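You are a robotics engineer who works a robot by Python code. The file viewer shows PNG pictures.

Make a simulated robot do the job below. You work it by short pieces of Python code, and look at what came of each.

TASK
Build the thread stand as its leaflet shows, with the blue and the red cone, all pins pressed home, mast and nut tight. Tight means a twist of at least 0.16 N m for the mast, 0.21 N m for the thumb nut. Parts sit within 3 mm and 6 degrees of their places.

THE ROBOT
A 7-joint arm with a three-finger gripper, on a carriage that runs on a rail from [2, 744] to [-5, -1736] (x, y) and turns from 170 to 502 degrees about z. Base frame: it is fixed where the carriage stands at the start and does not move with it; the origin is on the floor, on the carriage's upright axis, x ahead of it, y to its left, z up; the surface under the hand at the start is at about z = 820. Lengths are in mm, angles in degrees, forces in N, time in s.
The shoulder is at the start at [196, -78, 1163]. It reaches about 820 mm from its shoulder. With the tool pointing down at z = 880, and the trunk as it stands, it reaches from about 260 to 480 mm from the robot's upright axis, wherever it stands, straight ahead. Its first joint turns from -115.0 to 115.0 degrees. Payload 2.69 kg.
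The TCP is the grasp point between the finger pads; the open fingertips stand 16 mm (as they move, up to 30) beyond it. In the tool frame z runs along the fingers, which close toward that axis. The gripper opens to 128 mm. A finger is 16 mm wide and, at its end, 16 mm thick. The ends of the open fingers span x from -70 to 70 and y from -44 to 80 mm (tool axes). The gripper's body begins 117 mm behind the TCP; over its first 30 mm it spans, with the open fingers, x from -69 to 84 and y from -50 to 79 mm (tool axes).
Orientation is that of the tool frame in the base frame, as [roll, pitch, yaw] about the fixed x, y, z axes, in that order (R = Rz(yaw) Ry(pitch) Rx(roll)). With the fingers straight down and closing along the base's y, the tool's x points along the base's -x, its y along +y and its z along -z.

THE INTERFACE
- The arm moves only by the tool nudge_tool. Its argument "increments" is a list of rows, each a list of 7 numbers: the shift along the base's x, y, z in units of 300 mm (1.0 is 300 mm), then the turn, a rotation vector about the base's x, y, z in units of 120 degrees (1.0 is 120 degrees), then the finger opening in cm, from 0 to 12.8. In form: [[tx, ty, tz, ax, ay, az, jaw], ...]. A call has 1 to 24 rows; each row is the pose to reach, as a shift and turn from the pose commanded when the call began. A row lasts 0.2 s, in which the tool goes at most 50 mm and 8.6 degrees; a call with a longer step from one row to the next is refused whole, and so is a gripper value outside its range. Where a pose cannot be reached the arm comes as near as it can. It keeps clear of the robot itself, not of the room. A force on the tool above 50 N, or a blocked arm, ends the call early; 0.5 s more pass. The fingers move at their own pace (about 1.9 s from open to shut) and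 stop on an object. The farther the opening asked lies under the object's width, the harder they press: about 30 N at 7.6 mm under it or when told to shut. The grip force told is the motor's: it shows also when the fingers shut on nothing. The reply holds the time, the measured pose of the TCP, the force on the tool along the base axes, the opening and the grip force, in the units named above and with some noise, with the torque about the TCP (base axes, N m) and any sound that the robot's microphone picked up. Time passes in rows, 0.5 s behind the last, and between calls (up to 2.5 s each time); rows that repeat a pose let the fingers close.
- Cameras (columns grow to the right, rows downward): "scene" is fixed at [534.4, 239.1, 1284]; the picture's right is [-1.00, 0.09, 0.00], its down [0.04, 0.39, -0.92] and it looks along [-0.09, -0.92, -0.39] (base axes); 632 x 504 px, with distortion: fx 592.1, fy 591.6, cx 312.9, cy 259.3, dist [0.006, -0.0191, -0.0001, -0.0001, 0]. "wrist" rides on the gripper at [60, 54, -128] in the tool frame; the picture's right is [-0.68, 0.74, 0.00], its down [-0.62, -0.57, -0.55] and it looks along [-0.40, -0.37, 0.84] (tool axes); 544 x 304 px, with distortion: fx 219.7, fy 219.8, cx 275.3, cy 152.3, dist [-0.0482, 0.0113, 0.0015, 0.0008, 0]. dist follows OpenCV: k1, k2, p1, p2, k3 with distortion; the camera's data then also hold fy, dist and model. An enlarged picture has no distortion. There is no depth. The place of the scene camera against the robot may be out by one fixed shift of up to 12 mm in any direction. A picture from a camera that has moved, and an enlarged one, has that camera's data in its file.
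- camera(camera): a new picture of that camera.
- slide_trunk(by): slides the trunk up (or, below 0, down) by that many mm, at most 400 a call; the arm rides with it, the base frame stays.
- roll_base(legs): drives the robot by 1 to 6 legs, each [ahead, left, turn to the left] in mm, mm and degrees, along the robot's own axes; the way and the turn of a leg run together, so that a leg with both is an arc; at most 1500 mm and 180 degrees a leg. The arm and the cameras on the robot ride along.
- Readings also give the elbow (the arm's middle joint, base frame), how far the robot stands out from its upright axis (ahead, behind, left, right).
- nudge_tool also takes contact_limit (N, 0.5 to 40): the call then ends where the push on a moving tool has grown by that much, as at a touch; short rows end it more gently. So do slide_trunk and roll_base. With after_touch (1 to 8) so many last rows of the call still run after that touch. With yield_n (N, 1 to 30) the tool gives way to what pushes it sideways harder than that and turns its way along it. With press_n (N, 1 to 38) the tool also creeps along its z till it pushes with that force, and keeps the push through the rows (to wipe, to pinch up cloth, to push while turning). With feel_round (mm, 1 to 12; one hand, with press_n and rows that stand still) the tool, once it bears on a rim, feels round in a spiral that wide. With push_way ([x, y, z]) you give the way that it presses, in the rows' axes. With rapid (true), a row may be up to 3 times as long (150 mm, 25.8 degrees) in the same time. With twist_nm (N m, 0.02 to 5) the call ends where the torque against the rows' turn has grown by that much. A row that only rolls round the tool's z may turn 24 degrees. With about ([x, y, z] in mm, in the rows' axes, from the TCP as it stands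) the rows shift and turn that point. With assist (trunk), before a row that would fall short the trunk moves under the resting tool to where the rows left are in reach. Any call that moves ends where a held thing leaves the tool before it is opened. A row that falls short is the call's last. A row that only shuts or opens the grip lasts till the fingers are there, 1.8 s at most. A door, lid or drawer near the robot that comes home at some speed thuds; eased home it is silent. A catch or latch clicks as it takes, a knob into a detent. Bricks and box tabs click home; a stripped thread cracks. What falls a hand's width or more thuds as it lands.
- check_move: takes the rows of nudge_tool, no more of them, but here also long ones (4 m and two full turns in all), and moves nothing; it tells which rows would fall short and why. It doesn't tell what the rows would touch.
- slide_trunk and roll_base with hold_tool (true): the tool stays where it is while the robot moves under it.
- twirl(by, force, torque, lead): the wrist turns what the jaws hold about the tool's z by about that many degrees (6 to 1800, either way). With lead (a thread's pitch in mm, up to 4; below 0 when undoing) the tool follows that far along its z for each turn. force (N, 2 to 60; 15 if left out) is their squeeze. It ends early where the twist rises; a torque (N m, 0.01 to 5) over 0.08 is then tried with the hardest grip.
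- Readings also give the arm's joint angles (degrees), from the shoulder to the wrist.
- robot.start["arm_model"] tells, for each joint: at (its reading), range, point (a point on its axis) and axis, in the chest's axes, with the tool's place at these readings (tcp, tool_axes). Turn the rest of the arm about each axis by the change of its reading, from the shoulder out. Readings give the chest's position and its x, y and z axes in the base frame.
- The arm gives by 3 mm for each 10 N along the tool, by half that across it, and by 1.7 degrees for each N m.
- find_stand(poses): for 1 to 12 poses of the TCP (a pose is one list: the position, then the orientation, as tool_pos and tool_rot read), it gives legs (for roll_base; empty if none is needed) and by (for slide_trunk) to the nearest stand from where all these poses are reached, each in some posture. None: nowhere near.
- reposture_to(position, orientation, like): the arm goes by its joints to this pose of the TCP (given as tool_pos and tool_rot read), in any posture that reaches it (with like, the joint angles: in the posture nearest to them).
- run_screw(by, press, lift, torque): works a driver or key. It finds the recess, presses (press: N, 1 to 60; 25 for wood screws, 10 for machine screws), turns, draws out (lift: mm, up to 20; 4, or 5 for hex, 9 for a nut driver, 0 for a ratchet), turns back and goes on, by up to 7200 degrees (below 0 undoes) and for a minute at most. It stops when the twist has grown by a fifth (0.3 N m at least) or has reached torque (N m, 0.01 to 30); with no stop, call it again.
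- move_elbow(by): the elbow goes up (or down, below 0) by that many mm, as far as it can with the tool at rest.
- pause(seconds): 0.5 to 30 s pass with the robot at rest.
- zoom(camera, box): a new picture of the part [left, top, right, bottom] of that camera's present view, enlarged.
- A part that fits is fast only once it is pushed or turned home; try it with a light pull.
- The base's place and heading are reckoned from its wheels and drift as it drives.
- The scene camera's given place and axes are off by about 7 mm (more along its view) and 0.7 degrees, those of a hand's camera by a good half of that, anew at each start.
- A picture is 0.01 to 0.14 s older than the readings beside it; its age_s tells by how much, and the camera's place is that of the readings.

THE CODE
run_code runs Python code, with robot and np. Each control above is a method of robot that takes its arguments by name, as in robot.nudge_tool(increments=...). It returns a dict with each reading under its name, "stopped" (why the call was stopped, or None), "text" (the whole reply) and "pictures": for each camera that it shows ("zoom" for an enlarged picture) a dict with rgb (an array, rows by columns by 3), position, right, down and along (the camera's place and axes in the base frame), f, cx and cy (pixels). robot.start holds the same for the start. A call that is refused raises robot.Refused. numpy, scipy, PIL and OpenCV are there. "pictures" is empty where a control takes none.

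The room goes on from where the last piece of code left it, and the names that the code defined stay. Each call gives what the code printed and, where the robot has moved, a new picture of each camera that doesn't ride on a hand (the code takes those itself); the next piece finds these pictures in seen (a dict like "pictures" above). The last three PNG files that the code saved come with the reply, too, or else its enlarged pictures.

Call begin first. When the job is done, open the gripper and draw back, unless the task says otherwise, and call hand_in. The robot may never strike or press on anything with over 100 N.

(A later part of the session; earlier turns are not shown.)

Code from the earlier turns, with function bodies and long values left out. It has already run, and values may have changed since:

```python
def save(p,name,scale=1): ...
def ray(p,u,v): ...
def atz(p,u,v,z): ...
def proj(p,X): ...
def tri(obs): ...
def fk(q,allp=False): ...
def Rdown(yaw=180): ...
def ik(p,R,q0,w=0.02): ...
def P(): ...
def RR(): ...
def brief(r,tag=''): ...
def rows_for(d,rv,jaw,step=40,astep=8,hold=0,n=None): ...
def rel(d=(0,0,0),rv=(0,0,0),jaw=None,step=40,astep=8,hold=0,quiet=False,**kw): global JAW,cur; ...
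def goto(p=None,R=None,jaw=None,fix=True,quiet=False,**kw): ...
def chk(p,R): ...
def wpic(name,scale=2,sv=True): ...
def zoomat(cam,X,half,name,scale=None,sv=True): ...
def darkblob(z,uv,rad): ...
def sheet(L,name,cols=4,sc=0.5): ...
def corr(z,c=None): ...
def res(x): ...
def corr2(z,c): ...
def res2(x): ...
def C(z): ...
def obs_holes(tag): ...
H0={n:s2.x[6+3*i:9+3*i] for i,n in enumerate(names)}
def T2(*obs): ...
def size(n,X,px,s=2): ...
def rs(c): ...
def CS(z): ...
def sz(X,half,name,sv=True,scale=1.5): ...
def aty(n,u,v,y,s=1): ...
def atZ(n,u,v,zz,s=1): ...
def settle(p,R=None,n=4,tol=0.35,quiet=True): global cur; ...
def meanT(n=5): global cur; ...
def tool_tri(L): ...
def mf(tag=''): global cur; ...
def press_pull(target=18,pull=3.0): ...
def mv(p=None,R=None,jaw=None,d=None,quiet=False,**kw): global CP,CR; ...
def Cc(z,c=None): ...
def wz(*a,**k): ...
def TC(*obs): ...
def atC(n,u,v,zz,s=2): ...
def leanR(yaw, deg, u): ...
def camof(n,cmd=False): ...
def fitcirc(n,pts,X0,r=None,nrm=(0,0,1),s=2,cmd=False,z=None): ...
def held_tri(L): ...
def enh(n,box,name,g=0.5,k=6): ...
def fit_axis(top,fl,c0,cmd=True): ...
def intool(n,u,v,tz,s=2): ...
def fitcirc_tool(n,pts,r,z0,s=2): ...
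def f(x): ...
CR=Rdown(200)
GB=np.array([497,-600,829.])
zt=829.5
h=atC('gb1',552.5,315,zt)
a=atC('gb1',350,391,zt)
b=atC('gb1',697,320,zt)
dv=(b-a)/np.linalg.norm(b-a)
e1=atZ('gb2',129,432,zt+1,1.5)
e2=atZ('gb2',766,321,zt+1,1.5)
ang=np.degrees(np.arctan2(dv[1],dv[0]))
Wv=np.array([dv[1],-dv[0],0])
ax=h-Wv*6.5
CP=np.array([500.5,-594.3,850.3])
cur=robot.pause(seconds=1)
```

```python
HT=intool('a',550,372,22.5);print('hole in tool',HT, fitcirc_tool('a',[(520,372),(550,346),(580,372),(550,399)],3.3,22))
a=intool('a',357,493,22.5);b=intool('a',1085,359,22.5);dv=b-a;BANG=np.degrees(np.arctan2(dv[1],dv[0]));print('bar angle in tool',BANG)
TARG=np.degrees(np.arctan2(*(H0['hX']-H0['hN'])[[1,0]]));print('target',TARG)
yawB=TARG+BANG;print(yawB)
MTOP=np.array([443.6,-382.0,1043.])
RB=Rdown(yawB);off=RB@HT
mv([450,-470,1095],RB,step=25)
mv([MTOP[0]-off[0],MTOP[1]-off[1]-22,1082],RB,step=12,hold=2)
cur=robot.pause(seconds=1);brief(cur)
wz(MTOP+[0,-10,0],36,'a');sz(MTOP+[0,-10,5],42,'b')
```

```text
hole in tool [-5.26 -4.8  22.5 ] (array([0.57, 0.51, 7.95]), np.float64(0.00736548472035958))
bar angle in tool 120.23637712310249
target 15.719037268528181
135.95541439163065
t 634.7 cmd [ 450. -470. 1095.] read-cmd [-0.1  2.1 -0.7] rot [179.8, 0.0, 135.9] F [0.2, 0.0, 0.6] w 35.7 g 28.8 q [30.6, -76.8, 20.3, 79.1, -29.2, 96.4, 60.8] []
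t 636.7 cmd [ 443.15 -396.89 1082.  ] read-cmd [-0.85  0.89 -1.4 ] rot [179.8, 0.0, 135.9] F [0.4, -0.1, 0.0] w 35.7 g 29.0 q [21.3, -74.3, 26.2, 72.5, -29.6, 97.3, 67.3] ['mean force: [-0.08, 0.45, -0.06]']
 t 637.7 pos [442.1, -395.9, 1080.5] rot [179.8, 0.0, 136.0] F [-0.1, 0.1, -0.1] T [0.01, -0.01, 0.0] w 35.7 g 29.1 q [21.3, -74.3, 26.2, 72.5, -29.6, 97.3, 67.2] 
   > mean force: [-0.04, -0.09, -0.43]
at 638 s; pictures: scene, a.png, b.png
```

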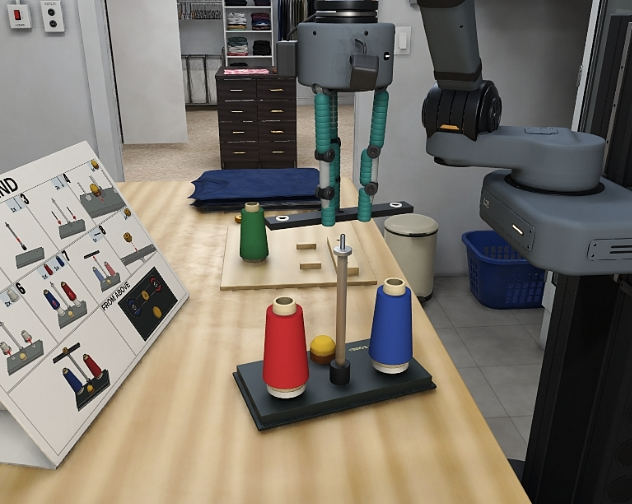

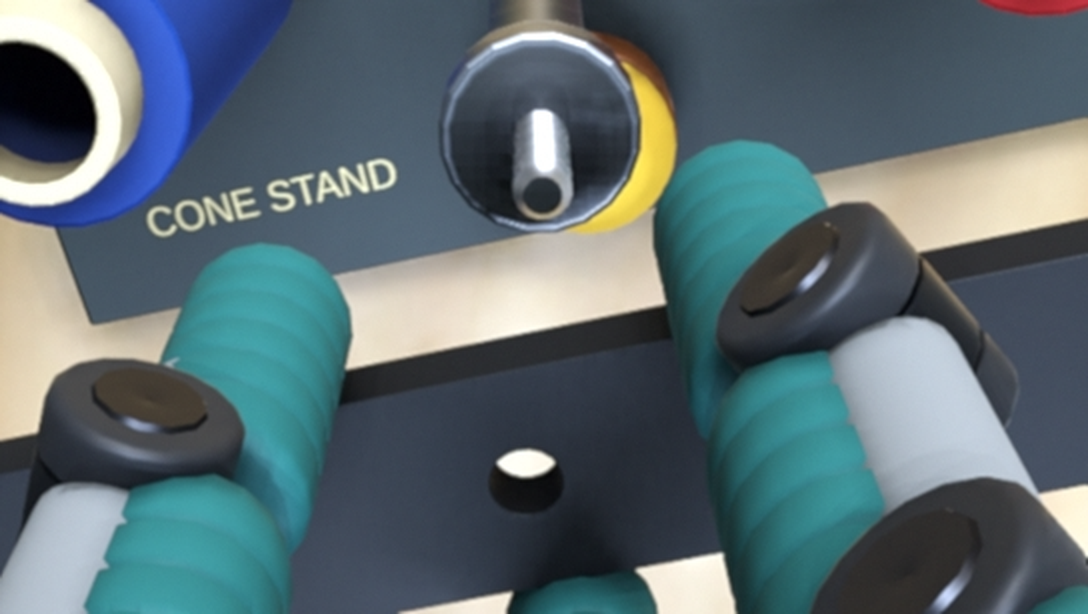

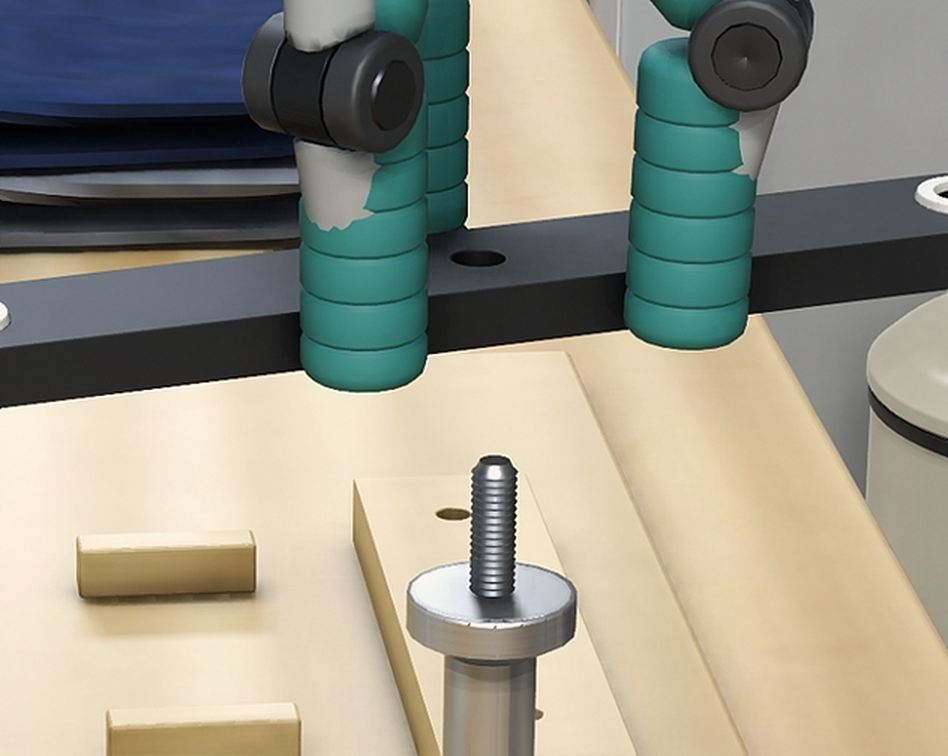

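```python
for T in (T2,TC):
    h,e1=T(('a',526.5,480,2),('b',478,258,1.5));s_,e2=T(('a',542,196,2),('b',495,460,1.5));print(h,s_,s_-h,e1,e2)
d=s_-h
mv(d=[d[0],d[1],0],step=5)
mv(d=[0,0,d[2]+8+3],step=3,hold=2)
cur=robot.pause(seconds=1);brief(cur)
wz(MTOP+[0,0,5],26,'a');sz(MTOP+[0,0,0],42,'b')
```

```text
[ 442.51 -400.8  1061.96] [ 442.81 -380.5  1041.39] [  0.31  20.31 -20.57] [0.02 0.02] [0.04 0.04]
[ 442.91 -402.78 1061.43] [ 443.22 -382.17 1040.86] [  0.31  20.61 -20.57] [0.7 0.7] [0.68 0.68]
t 639.2 cmd [ 443.46 -376.28 1082.  ] read-cmd [-0.06  2.48 -0.3 ] rot [179.9, 0.0, 136.0] F [0.6, 0.0, -0.3] w 35.7 g 28.8 q [17.5, -71.7, 28.1, 69.2, -30.5, 99.2, 67.7] []
t 640.4 cmd [ 443.46 -376.28 1072.43] read-cmd [-0.86  1.38 -1.43] rot [179.8, 0.0, 136.0] F [-0.2, -0.9, 0.0] w 35.7 g 28.9 q [18.7, -73.2, 28.7, 70.6, -29.3, 96.6, 69.1] ['mean force: [0.46, 0.37, -1.05]']
 t 641.4 pos [442.7, -374.9, 1071.1] rot [179.8, 0.0, 136.0] F [0.1, 0.5, 0.1] T [0.03, 0.02, 0.02] w 35.7 g 28.7 q [18.7, -73.2, 28.7, 70.6, -29.3, 96.6, 69.1] 
   > mean force: [-0.09, 0.13, -0.38]
at 641 s; pictures: scene, a.png, b.png
```

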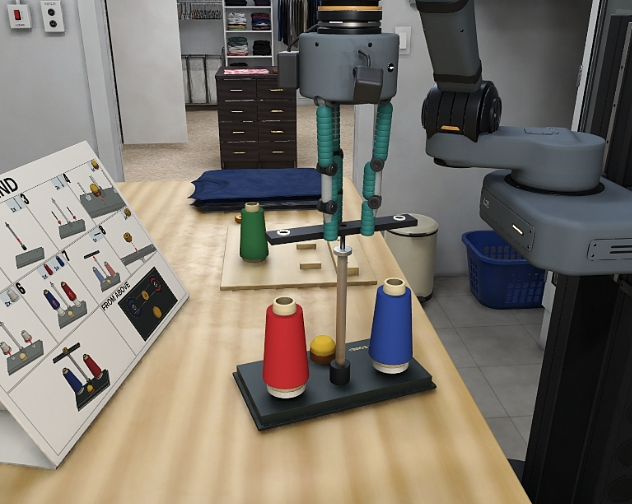

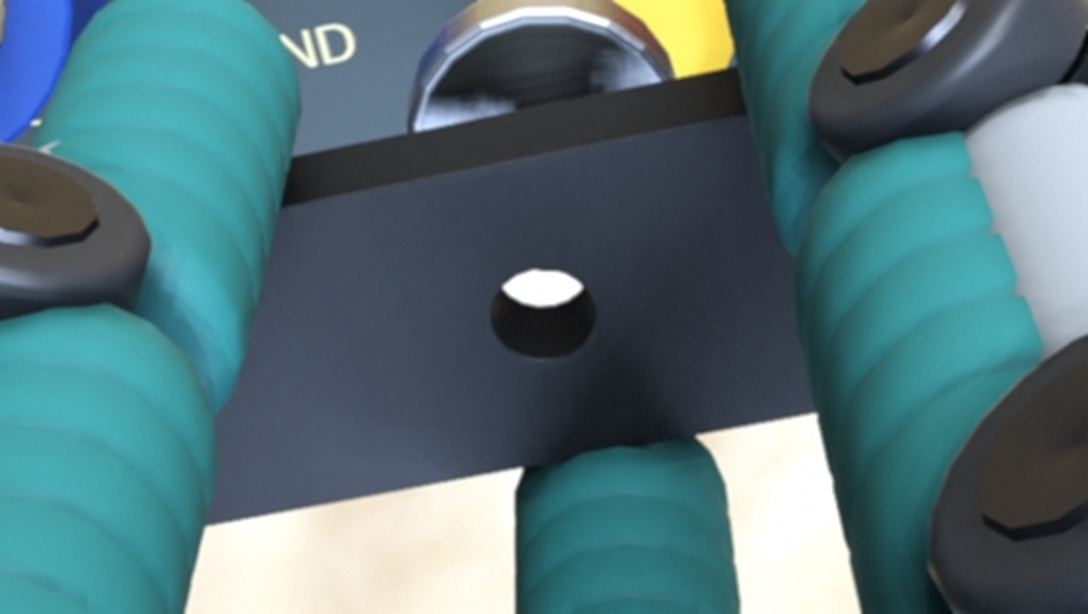

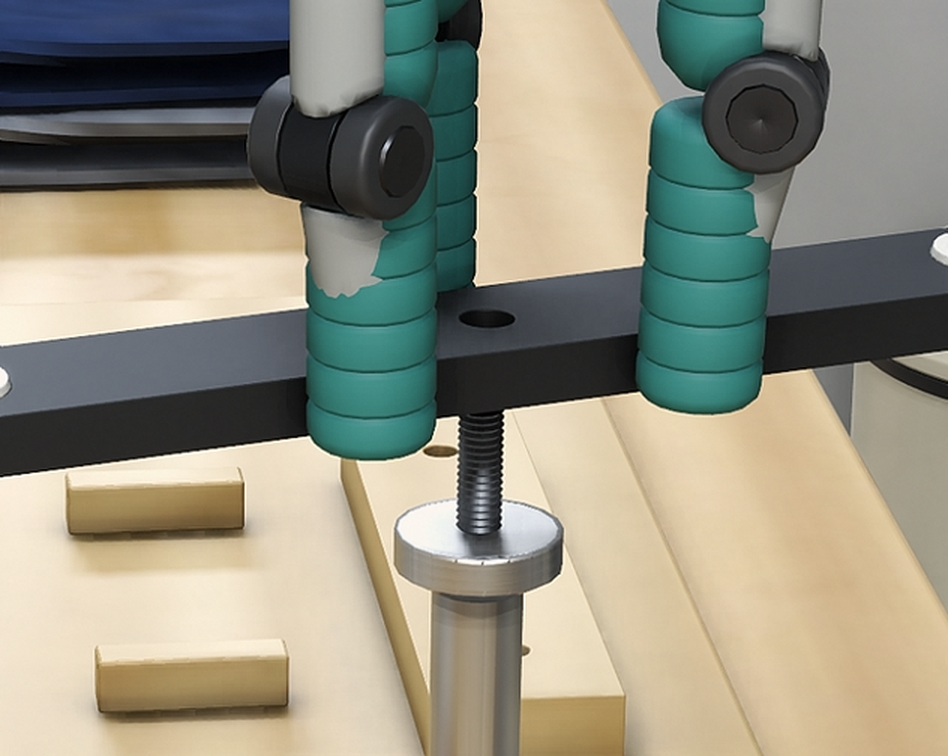

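```python
mv(d=[0.3,0,0],quiet=True)
mv(d=[0,0,-24],step=1,contact_limit=3.5)
mf()
wz(MTOP+[0,0,-10],26,'a');sz(MTOP+[0,0,-10],42,'b')
```

```text
t 646.9 pos [443.8, -376.2, 1049.9] rot [179.9, 0.0, 136.0] F [-0.3, -0.8, 0.8] T [0.03, -0.05, -0.04] w 35.7 g 28.7 q [20.8, -75.5, 30.3, 72.9, -27.2, 91.5, 71.4] STOP:stopped in row 24: the force on the tool changed by as much as was asked; the commanded pose now lies on the row's line, as far along as the tool got
   > joints allow a turn about the tool's z of: [100.0, -240.0]
   > stopped in row 24: the force on the tool changed by as much as was asked; the commanded pose now lies on the row's line, as far along as the tool got
 pos [443.8, -376.2, 1049.9] meanF [-0.17, -0.05, 0.5] T [0.01, 0.03, -0.03] w 35.7 []
at 648 s; pictures: scene, a.png, b.png
```

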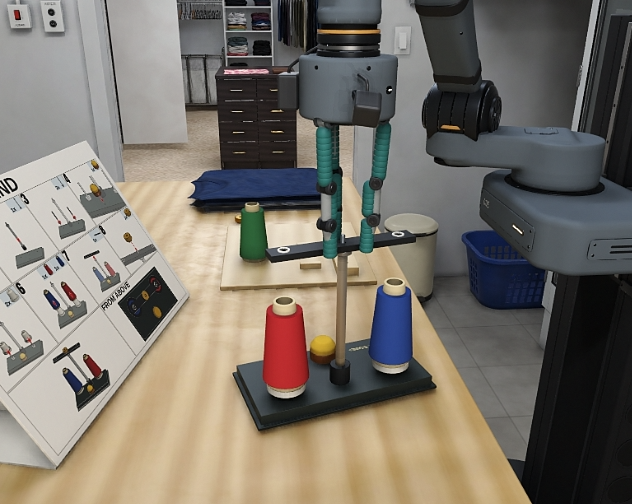

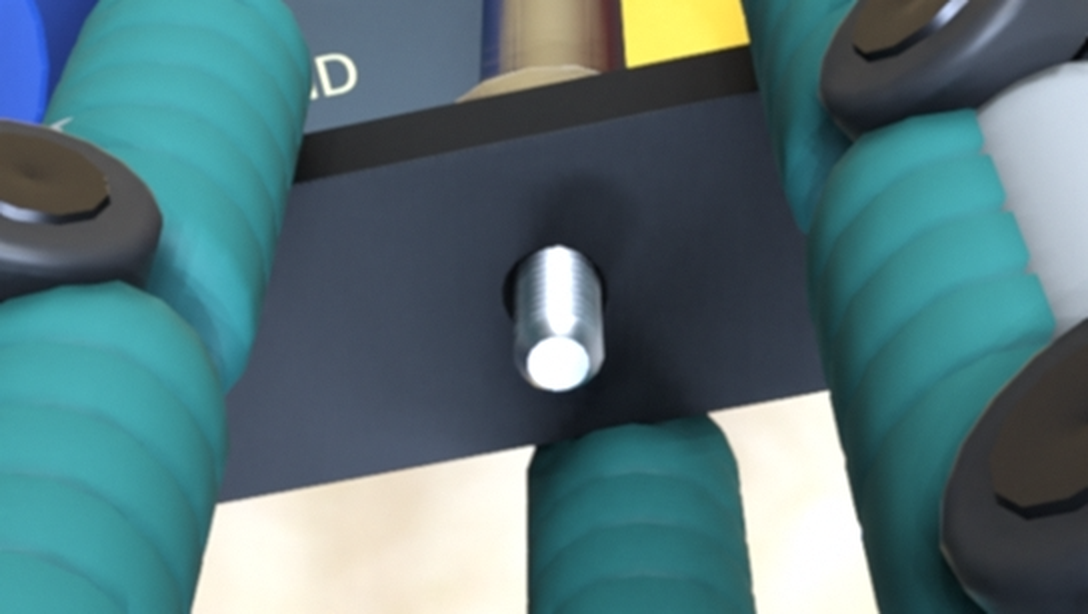

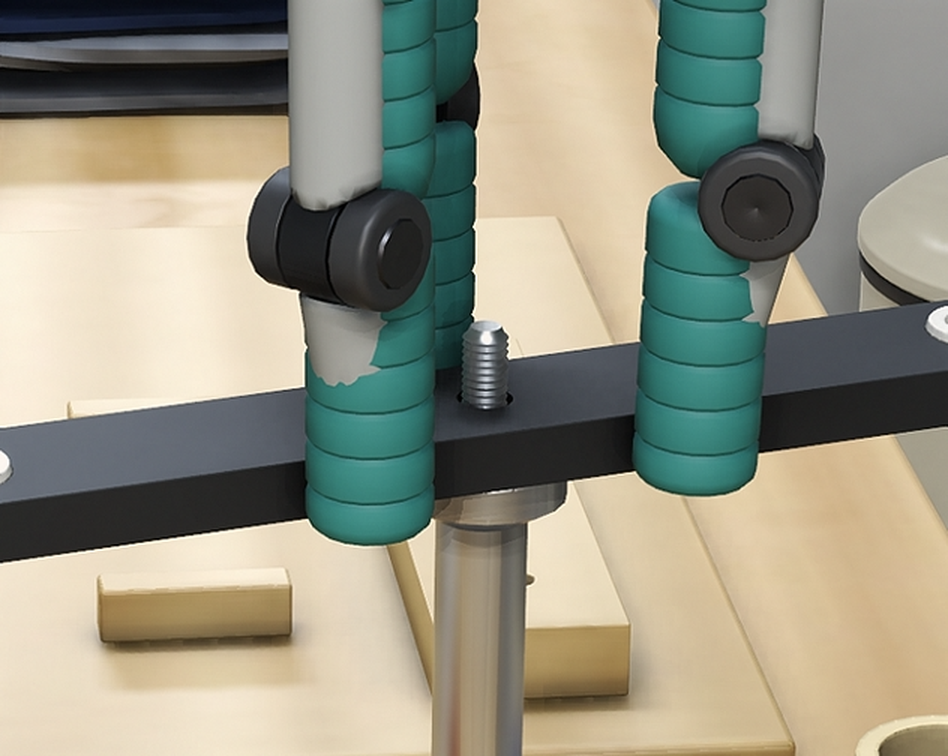

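```python
mv(d=[0,0,-2],step=1,quiet=True);mf('press')
mv(d=[0,0,2],quiet=True)
mv(jaw=39,hold=2,quiet=True)
mv(jaw=52,hold=2,quiet=True)
mv(d=[0,0,45],step=8)
mv([470,-520,1100],150,jaw=60)
sz(MTOP+[0,0,-10],66,'b')
NU=np.array([578,-1057,836.])
print(chk([578,-1057,940],180))
mv([560,-900,1020],180)
mv([578,-1057,935],180,step=30);cur=robot.pause(seconds=1)
wz(NU,26,'nu1')
mv([578,-1057,935],90);cur=robot.pause(seconds=1)
wz(NU,26,'nu2')
```

```text
press pos [443.7, -376.3, 1049.8] meanF [0.23, 0.31, 4.74] T [-0.05, 0.0, -0.02] w 35.7 []
t 653.4 cmd [ 443.8 -376.2 1094.9] read-cmd [0.2 0.3 2.3] rot [179.8, 0.0, 136.0] F [-1.0, 0.3, 0.3] w 51.6 g 0.0 q [15.1, -69.0, 26.6, 68.2, -32.0, 102.6, 65.7] []
t 654.6 cmd [ 470. -520. 1100.] read-cmd [ 1.  -0.7  2.9] rot [179.6, -0.2, 150.0] F [-0.3, 0.3, -0.9] w 60.2 g 0.1 q [31.6, -69.2, 16.7, 82.4, -29.1, 96.8, 38.0] []
every row is in reach
t 657.2 cmd [ 560. -900. 1020.] read-cmd [-2.5  0.   1.4] rot [180.0, 0.0, -179.9] F [0.5, 0.1, -0.1] w 60.2 g 0.0 q [56.8, -41.4, 35.6, 71.3, -25.3, 86.8, -40.9] []
t 658.9 cmd [  578. -1057.   935.] read-cmd [1.3 2.3 2.3] rot [179.9, 0.0, -179.9] F [-0.2, -0.4, -1.1] w 60.2 g 0.2 q [49.5, -15.7, 61.9, 38.7, -28.6, 95.2, -62.7] []
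t 662.7 cmd [  578. -1057.   935.] read-cmd [-0.2  1.2  1.3] rot [-179.9, -0.2, 89.7] F [0.9, 0.1, -0.2] w 60.2 g 0.0 q [46.5, -11.7, 61.3, 39.8, -28.3, 94.6, 26.8] []
at 664 s; pictures: scene, b.png, nu1.png, nu2.png
```

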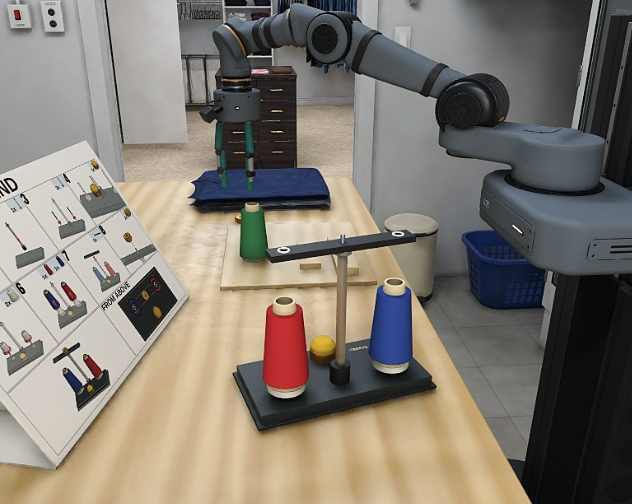

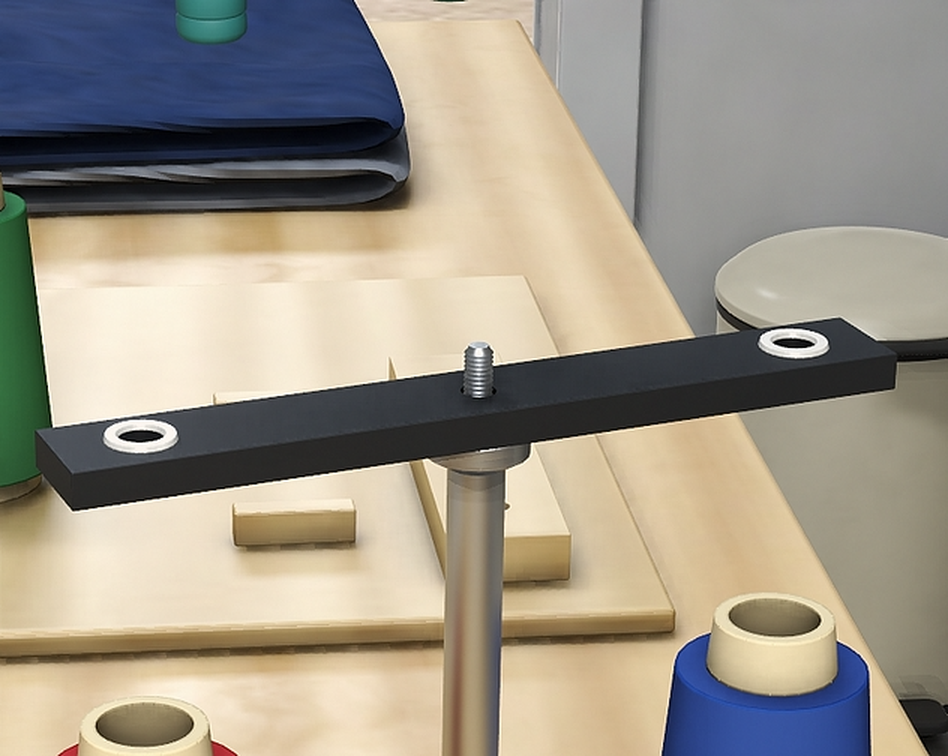

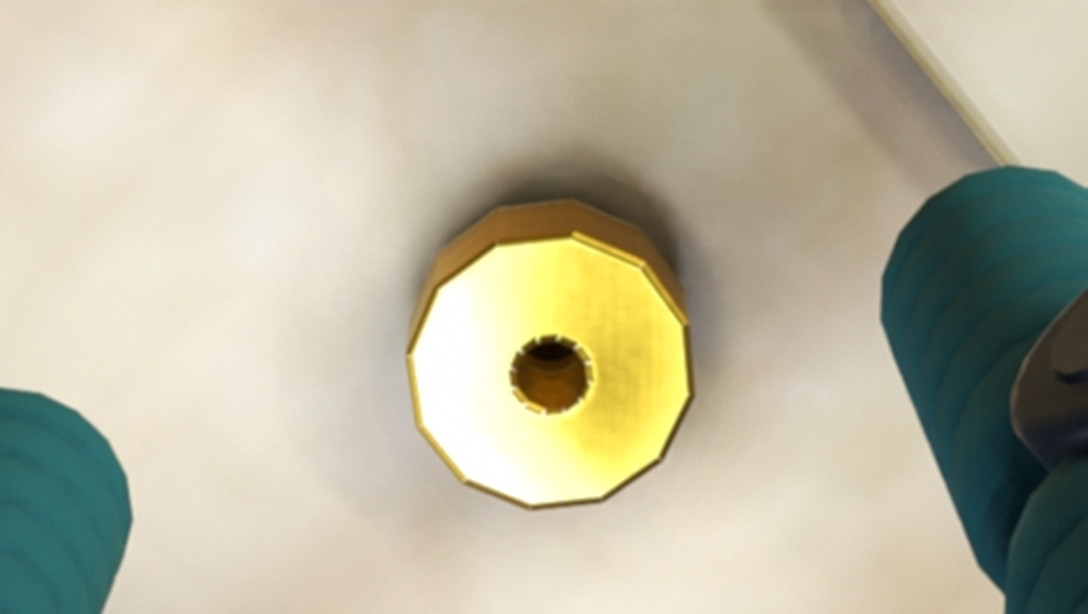

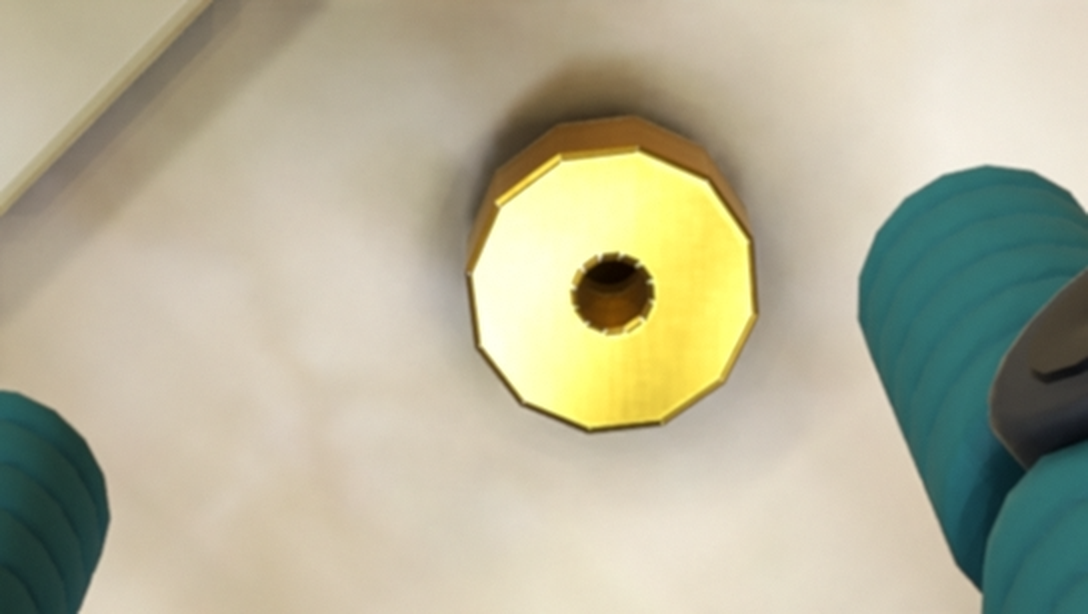

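```python
def barang(n,p1,p2,z=1032.5):
    e1=atZ(n,*p1,z,1.5);e2=atZ(n,*p2,z,1.5);return e1,e2,np.degrees(np.arctan2(*(e1-e2)[[1,0]])),np.linalg.norm(e1-e2)
print(barang('b',(141,434),(794,341)),TARG)
a=T2(('nu1',551,375,2),('nu2',613,293,2));b=TC(('nu1',551,375,2),('nu2',613,293,2));print(a,b,size('nu2',a[0],292))
sz(NU,16,'a')
```

```text
(array([ 512.45, -361.2 , 1032.5 ]), array([ 373.1 , -399.26, 1032.5 ]), np.float64(15.275588788269125), np.float64(144.45158981032995)) 15.719037268528181
(array([  583.45, -1060.98,   834.73]), array([0.04, 0.04])) (array([  583.78, -1062.44,   832.91]), array([0.1, 0.1])) 27.497317996751896
at 664 s; pictures: a.png
```

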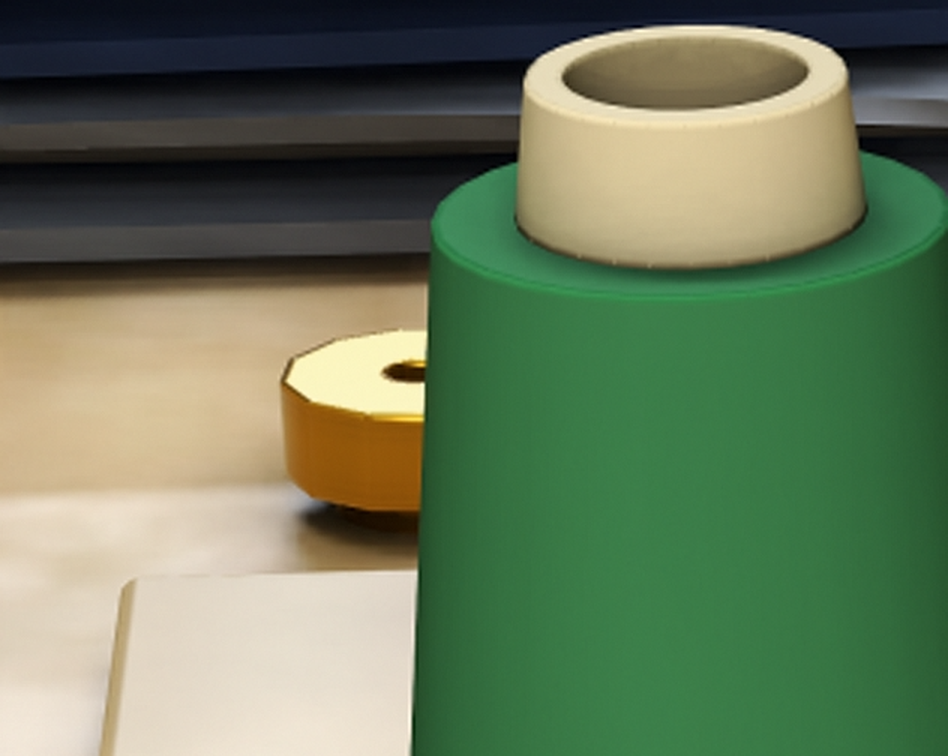

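```python
c=atC('nu2',613,293,833.5)
V=[(469,273),(497,204),(559,155),(638,148),(711,179),(752,240),(757,314),(725,383),(662,425),(588,431),(521,405),(477,348)]
an=[np.arctan2(*(atC('nu2',u,v,833.5)-c)[[1,0]]) for u,v in V]
ph=np.degrees(np.angle(np.mean(np.exp(12j*np.array(an)))))/12;print(c,ph)
# finger direction = yaw-90 ; flats at ph+15+30k
yawN=ph+15+90+30*np.round((120-(ph+105))/30);print(yawN)
mv([c[0],c[1],885],yawN,jaw=44,step=15)
mv([c[0],c[1],855],step=4,contact_limit=3)
cur=robot.pause(seconds=1);brief(cur)
wz(CP-[0,0,22],30,'a');sz(NU,20,'b')
```

```text
[  583.9  -1062.19   833.5 ] 8.964693976964726
113.96469397696472
t 665.1 cmd [  583.9  -1062.19   885.  ] read-cmd [-0.4   0.79  0.6 ] rot [-179.9, 0.2, 114.1] F [-0.3, -1.2, -0.1] w 44.2 g 0.0 q [47.7, -13.3, 66.8, 40.2, -25.6, 86.8, 6.1] []
t 667.1 cmd [  583.9  -1062.19   855.  ] read-cmd [-0.1   0.49  1.2 ] rot [-179.9, 0.2, 114.0] F [0.2, 0.7, 0.0] w 44.2 g 0.0 q [51.2, -17.8, 70.7, 39.2, -24.1, 83.0, 8.6] []
 t 668.1 pos [583.6, -1061.7, 856.3] rot [-179.9, 0.2, 114.0] F [0.4, -0.1, 0.3] T [-0.02, 0.02, -0.02] w 44.2 g 0.1 q [51.3, -17.9, 70.7, 39.2, -24.1, 83.0, 8.6] 
   > mean force: [-0.06, 0.02, 0.18]
at 668 s; pictures: scene, a.png, b.png
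```

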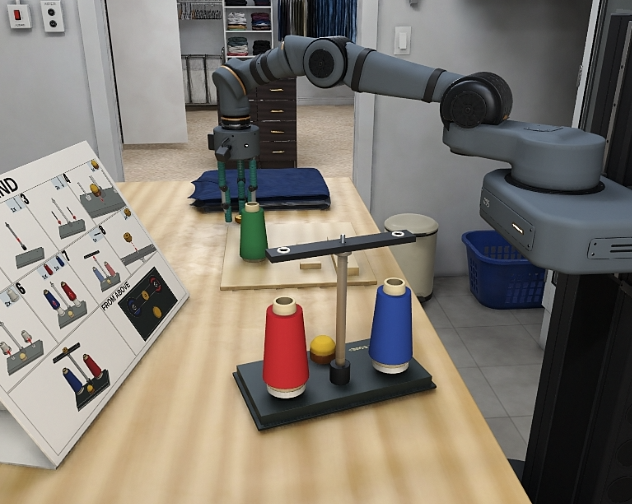

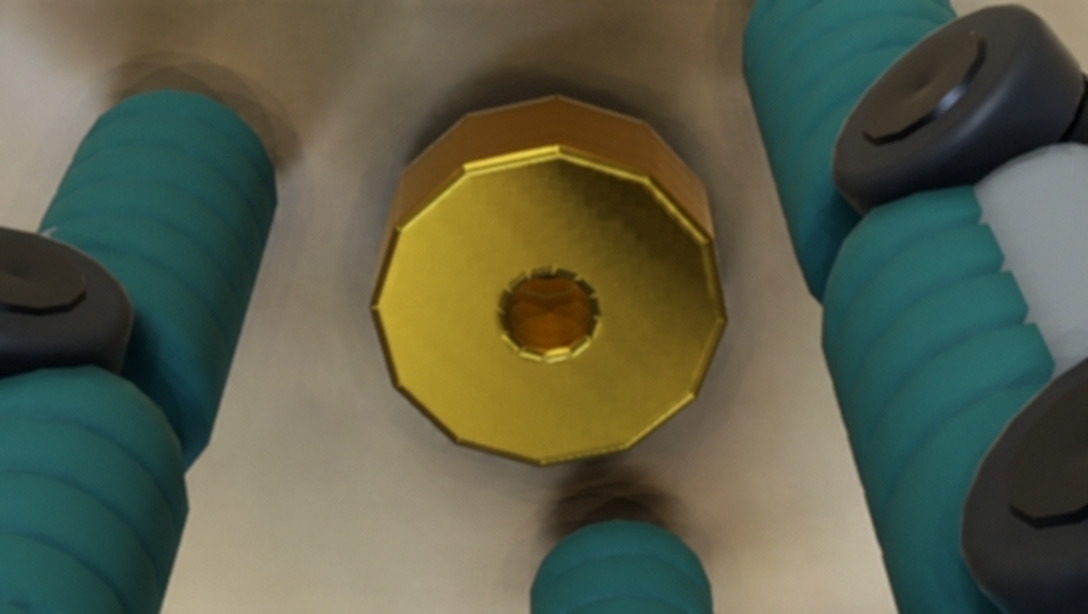

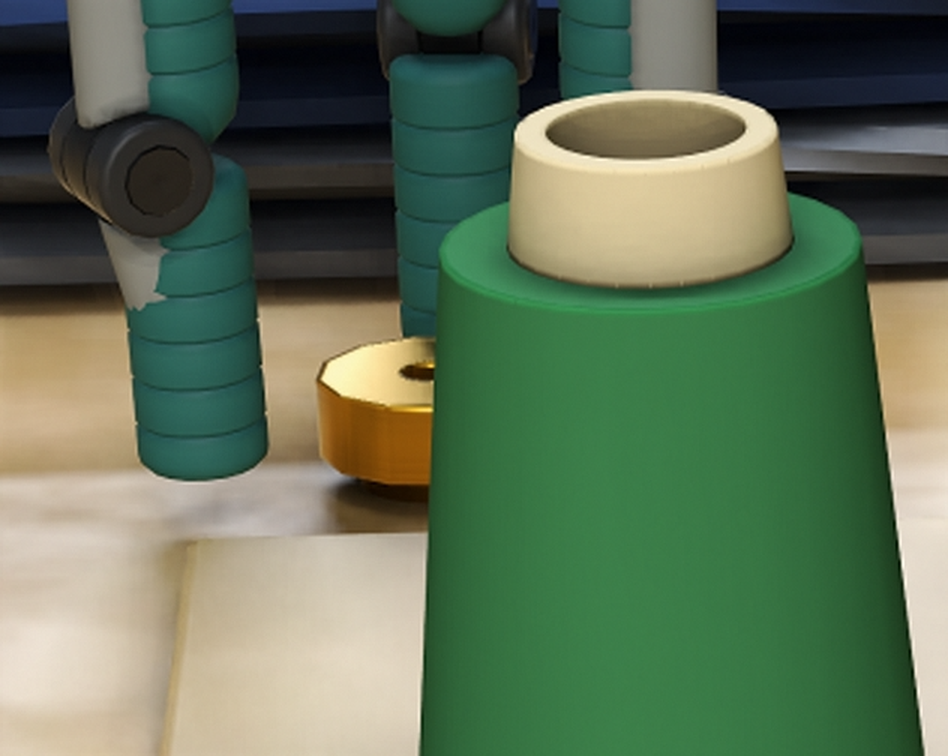

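```python
t=intool('a',549.5,314,21.5);print(t)
mv(d=CR@[t[0],t[1],0.7],jaw=31,hold=2)
mv(jaw=18,hold=3)
mv(d=[0,0,25],step=5,hold=2)
wz(CP-[0,0,22],30,'c')
mv([560,-1000,1010],130,step=30)
mv([500,-700,1100],250)
mv([460,-500,1100],330)
mv([443.6,-382-26,1085],345,step=15,hold=2)
cur=robot.pause(seconds=1);brief(cur)
wz(MTOP+[0,-10,0],36,'a');sz(MTOP+[0,-10,5],42,'b')
```

```text
[-0.11  0.64 21.5 ]
t 669.1 cmd [  584.54 -1062.03   854.3 ] read-cmd [-0.54  0.23  2.5 ] rot [-179.9, 0.2, 114.0] F [-0.1, -1.2, 0.2] w 30.4 g 0.0 q [51.3, -17.9, 70.8, 39.2, -24.1, 82.8, 8.7] ['mean force: [-0.25, 0.08, -0.06]']
t 670.5 cmd [  584.54 -1062.03   854.3 ] read-cmd [-0.74 -0.17  1.8 ] rot [-179.9, -0.2, 114.1] F [-0.1, -0.3, 0.3] w 26.9 g 29.2 q [50.8, -17.2, 71.2, 38.4, -24.1, 83.6, 8.0] ['mean force: [0.07, -0.17, 0.16]']
t 672.1 cmd [  584.54 -1062.03   879.3 ] read-cmd [-1.44  1.63  1.7 ] rot [-179.9, -0.2, 114.1] F [0.3, 0.1, -0.9] w 26.9 g 28.8 q [49.8, -15.9, 68.5, 38.2, -25.5, 87.3, 6.4] ['mean force: [-0.2, -0.31, -0.55]']
t 673.6 cmd [  560. -1000.  1010.] read-cmd [ 0.8 -0.2  0.6] rot [179.9, 0.0, 129.9] F [-0.1, 0.4, -1.3] w 26.9 g 29.2 q [53.0, -24.8, 44.8, 55.9, -28.5, 94.8, -7.0] []
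t 677.2 cmd [ 500. -700. 1100.] read-cmd [-0.1  1.2  2. ] rot [179.9, 0.0, -109.7] F [-0.1, 0.5, -0.2] w 26.9 g 29.1 q [48.2, -60.4, 15.3, 85.3, -28.6, 95.2, -87.0] []
t 679.8 cmd [ 460. -500. 1100.] read-cmd [-0.2  0.3 -0.4] rot [179.9, -0.1, -30.2] F [-0.5, 0.1, -0.3] w 26.9 g 28.9 q [31.7, -73.4, 18.0, 81.4, -29.4, 96.7, -137.6] []
t 681.8 cmd [ 443.6 -408.  1085. ] read-cmd [0.3 0.  1.1] rot [180.0, 0.1, -15.2] F [0.6, 0.7, 0.0] w 26.9 g 29.5 q [20.4, -72.2, 24.0, 75.4, -29.3, 96.8, -142.7] ['mean force: [0.36, 0.58, -0.15]']
 t 682.8 pos [443.8, -408.1, 1086.1] rot [180.0, 0.1, -15.2] F [0.1, 0.0, -0.8] T [0.0, -0.02, 0.0] w 26.9 g 29.0 q [20.4, -72.2, 23.9, 75.4, -29.3, 96.8, -142.6] 
   > mean force: [0.12, 0.04, -0.35]
at 683 s; pictures: scene, c.png, a.png, b.png
```

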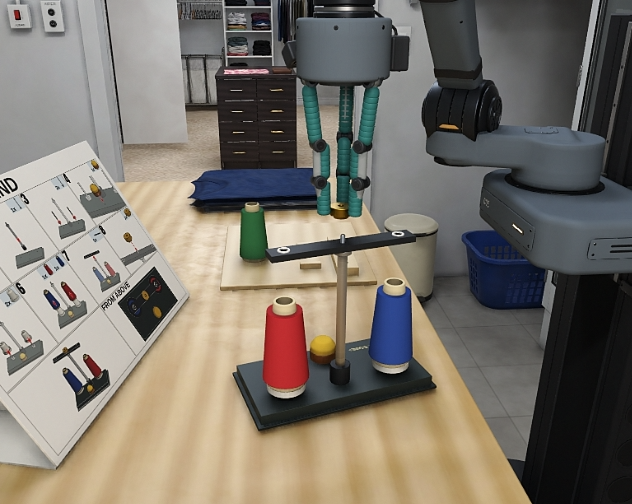

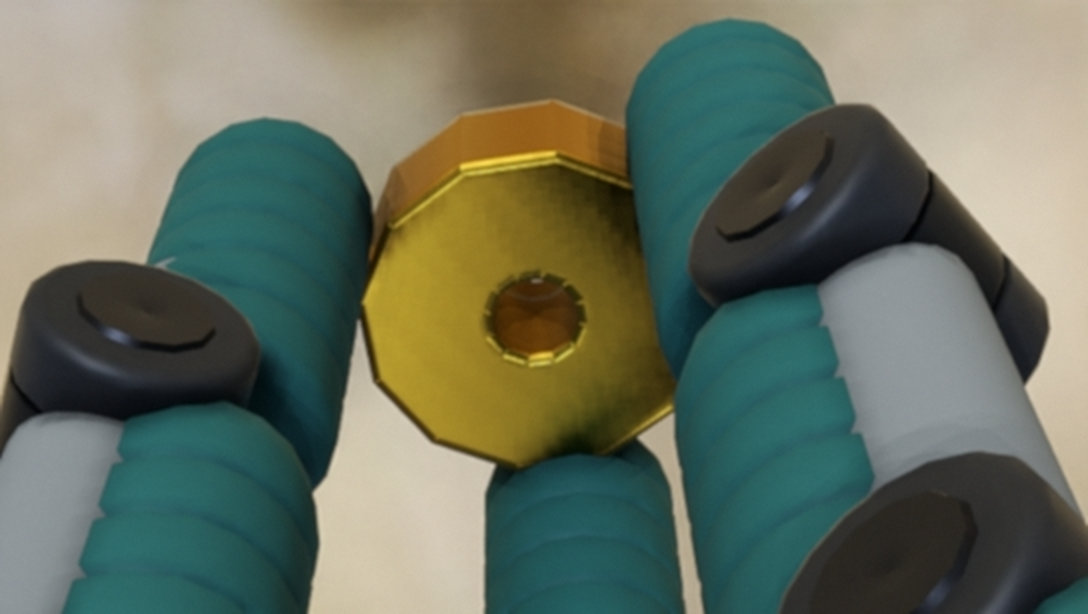

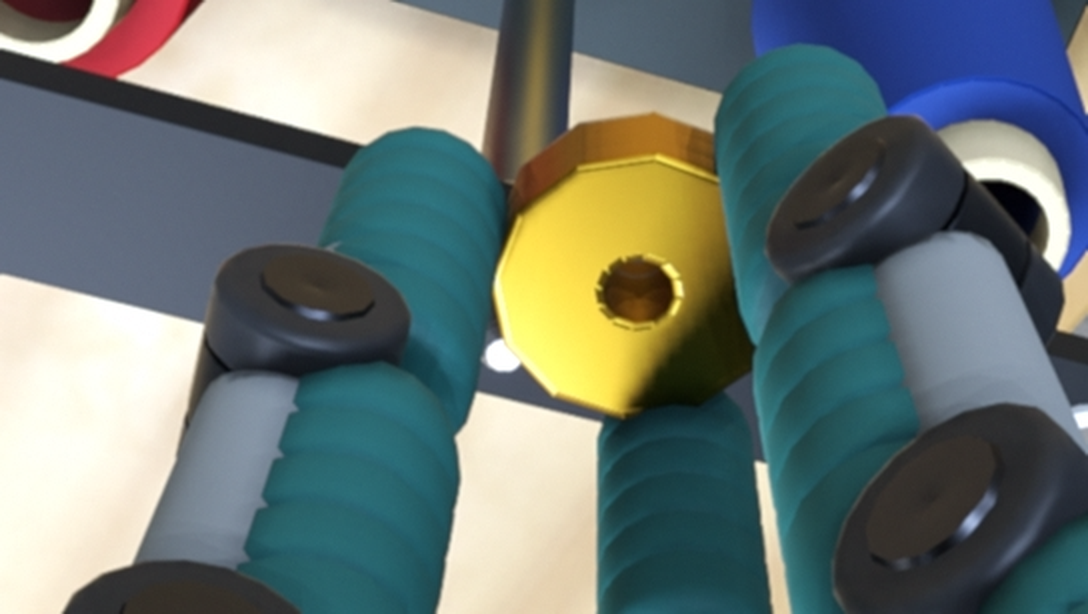

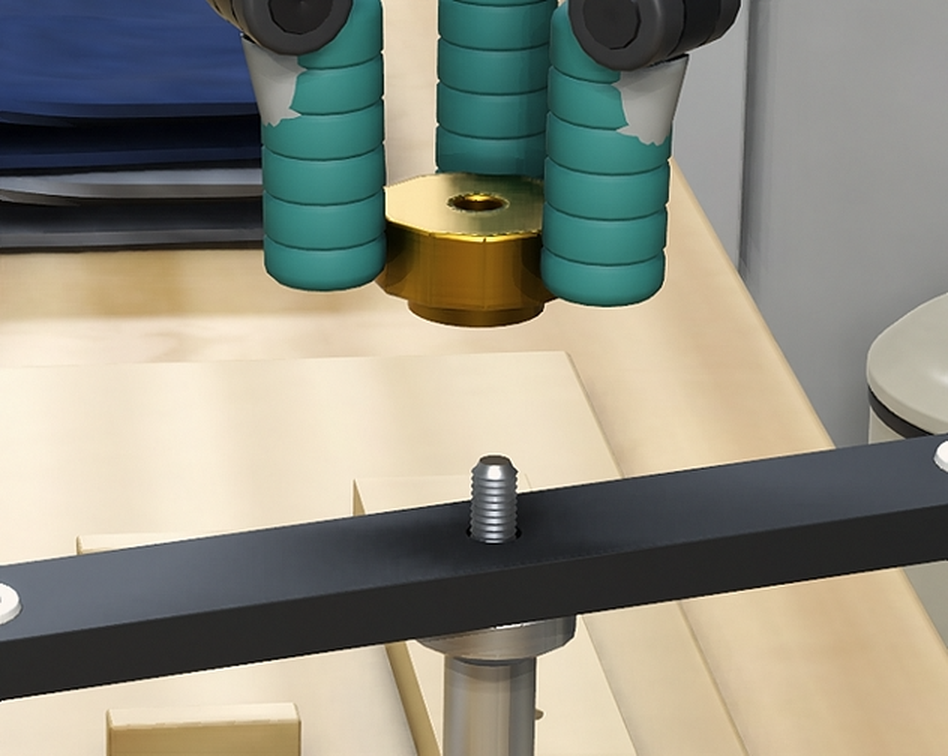

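```python
for T in (T2,TC):
    h,e1=T(('a',640,292,2),('b',477,202,1.5));s_,e2=T(('a',502,355,2),('b',495,460,1.5));print(h,s_,s_-h,e1,e2)
print('nut h',aty('b',476,327,h[1]+9,1.5))
d=s_-h
mv(d=[d[0],d[1],0],step=5)
mv(d=[0,0,d[2]+14.5+3],step=3,hold=2)
cur=robot.pause(seconds=1);brief(cur)
wz(MTOP+[0,0,10],26,'a');sz(MTOP+[0,0,0],42,'b')
```

```text
[ 442.26 -408.79 1066.84] [ 443.34 -382.59 1040.38] [  1.09  26.2  -26.46] [0.68 0.68] [0.9 0.9]
[ 442.29 -409.11 1066.72] [ 443.32 -382.99 1040.22] [  1.03  26.12 -26.5 ] [0.76 0.76] [0.93 0.93]
nut h [ 442.71 -400.11 1052.68]
t 684.5 cmd [ 444.63 -381.88 1085.  ] read-cmd [-1.73  0.28  0.4 ] rot [180.0, 0.1, -15.2] F [-0.4, -0.2, -0.3] w 26.9 g 29.4 q [16.1, -69.6, 26.2, 71.6, -30.2, 98.9, -141.8] []
t 685.6 cmd [ 444.63 -381.88 1076.  ] read-cmd [-0.13  0.68  1.3 ] rot [180.0, 0.2, -15.2] F [-0.5, 0.8, 0.1] w 26.9 g 29.5 q [18.2, -71.9, 27.6, 70.9, -29.7, 97.9, -141.2] ['mean force: [0.02, 0.44, -0.87]']
 t 686.6 pos [444.6, -381.2, 1077.3] rot [180.0, 0.1, -15.2] F [-1.0, 0.0, 0.2] T [0.01, -0.02, -0.01] w 26.9 g 28.8 q [18.2, -71.9, 27.6, 70.9, -29.7, 97.9, -141.2] 
   > mean force: [0.11, 0.02, -0.55]
at 687 s; pictures: scene, a.png, b.png
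```

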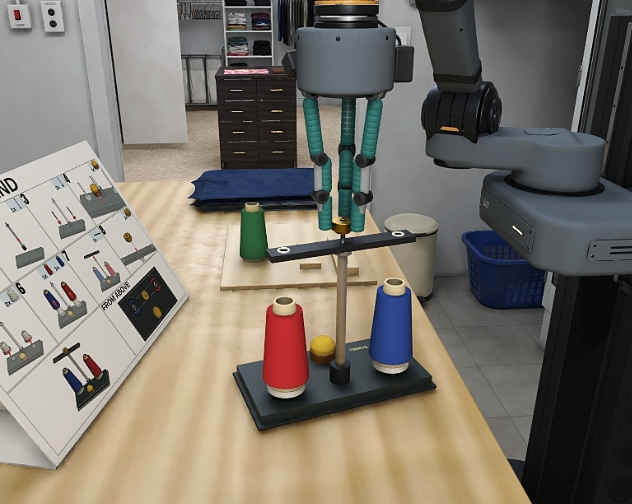

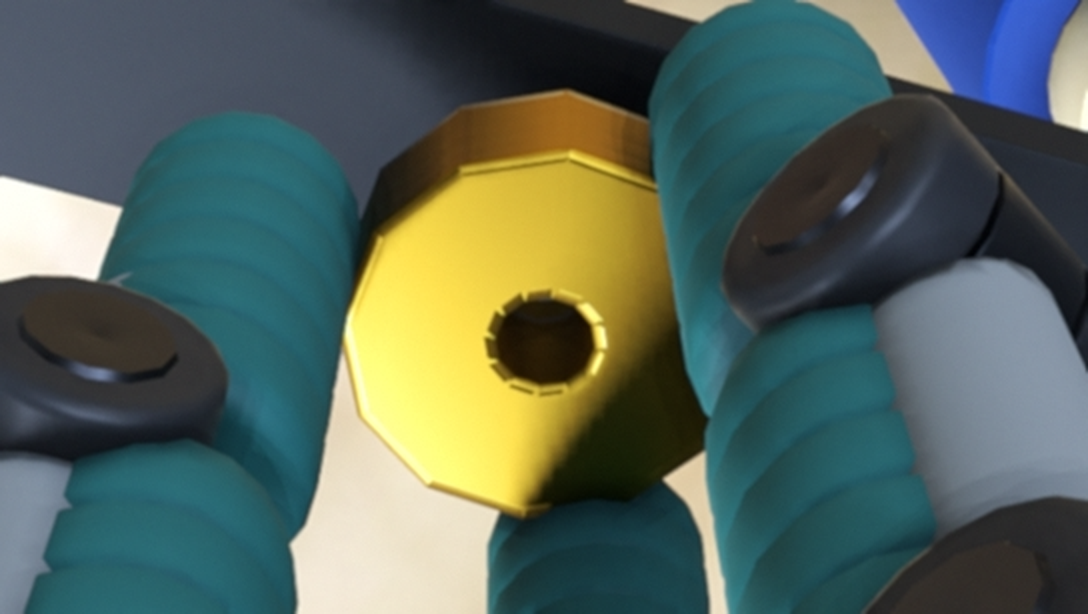

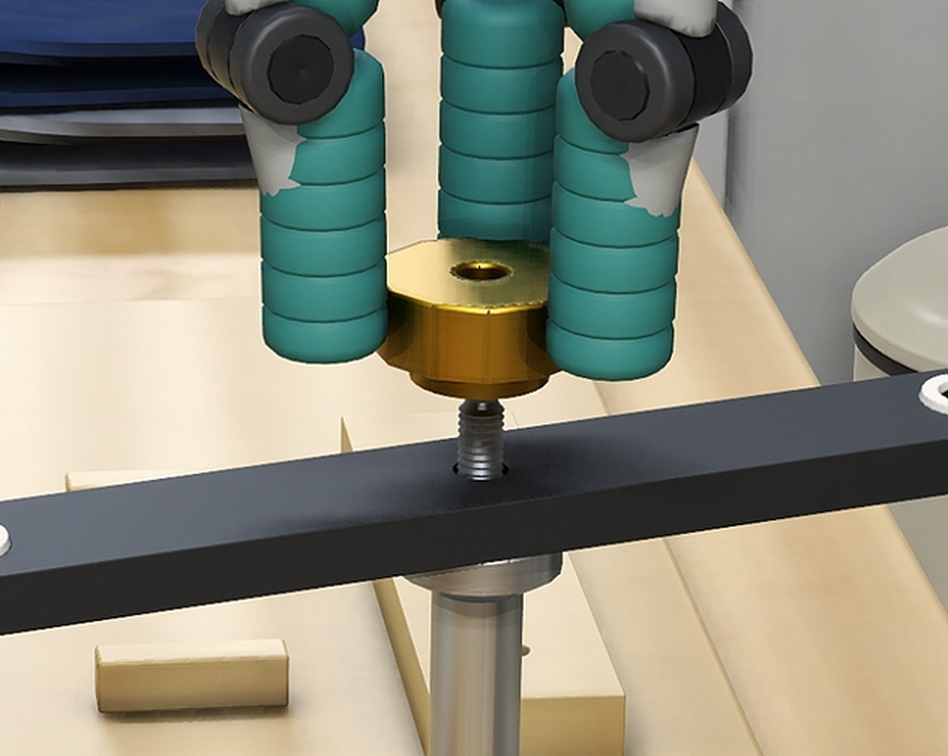

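```python
mv(d=[-0.4,0,0],quiet=True)
mv(d=[0,0,-12],step=0.6,contact_limit=3)
mf()
wz(MTOP+[0,0,5],26,'a');sz(MTOP+[0,0,0],42,'b')
```

```text
t 691.1 pos [444.5, -380.9, 1068.8] rot [180.0, 0.2, -15.2] F [0.9, -0.3, 0.7] T [0.04, 0.04, 0.0] w 26.9 g 28.5 q [19.2, -73.0, 28.2, 72.1, -28.7, 95.5, -140.1] STOP:stopped in row 18: the force on the tool changed by as much as was asked; the commanded pose now lies on the row's line, as far along as the tool got
   > joints allow a turn about the tool's z of: [320.0, -30.0]
   > stopped in row 18: the force on the tool changed by as much as was asked; the commanded pose now lies on the row's line, as far along as the tool got
 pos [444.5, -380.9, 1068.8] meanF [-0.22, -0.04, 0.38] T [0.0, 0.03, 0.0] w 26.9 []
at 692 s; pictures: scene, a.png, b.png
```

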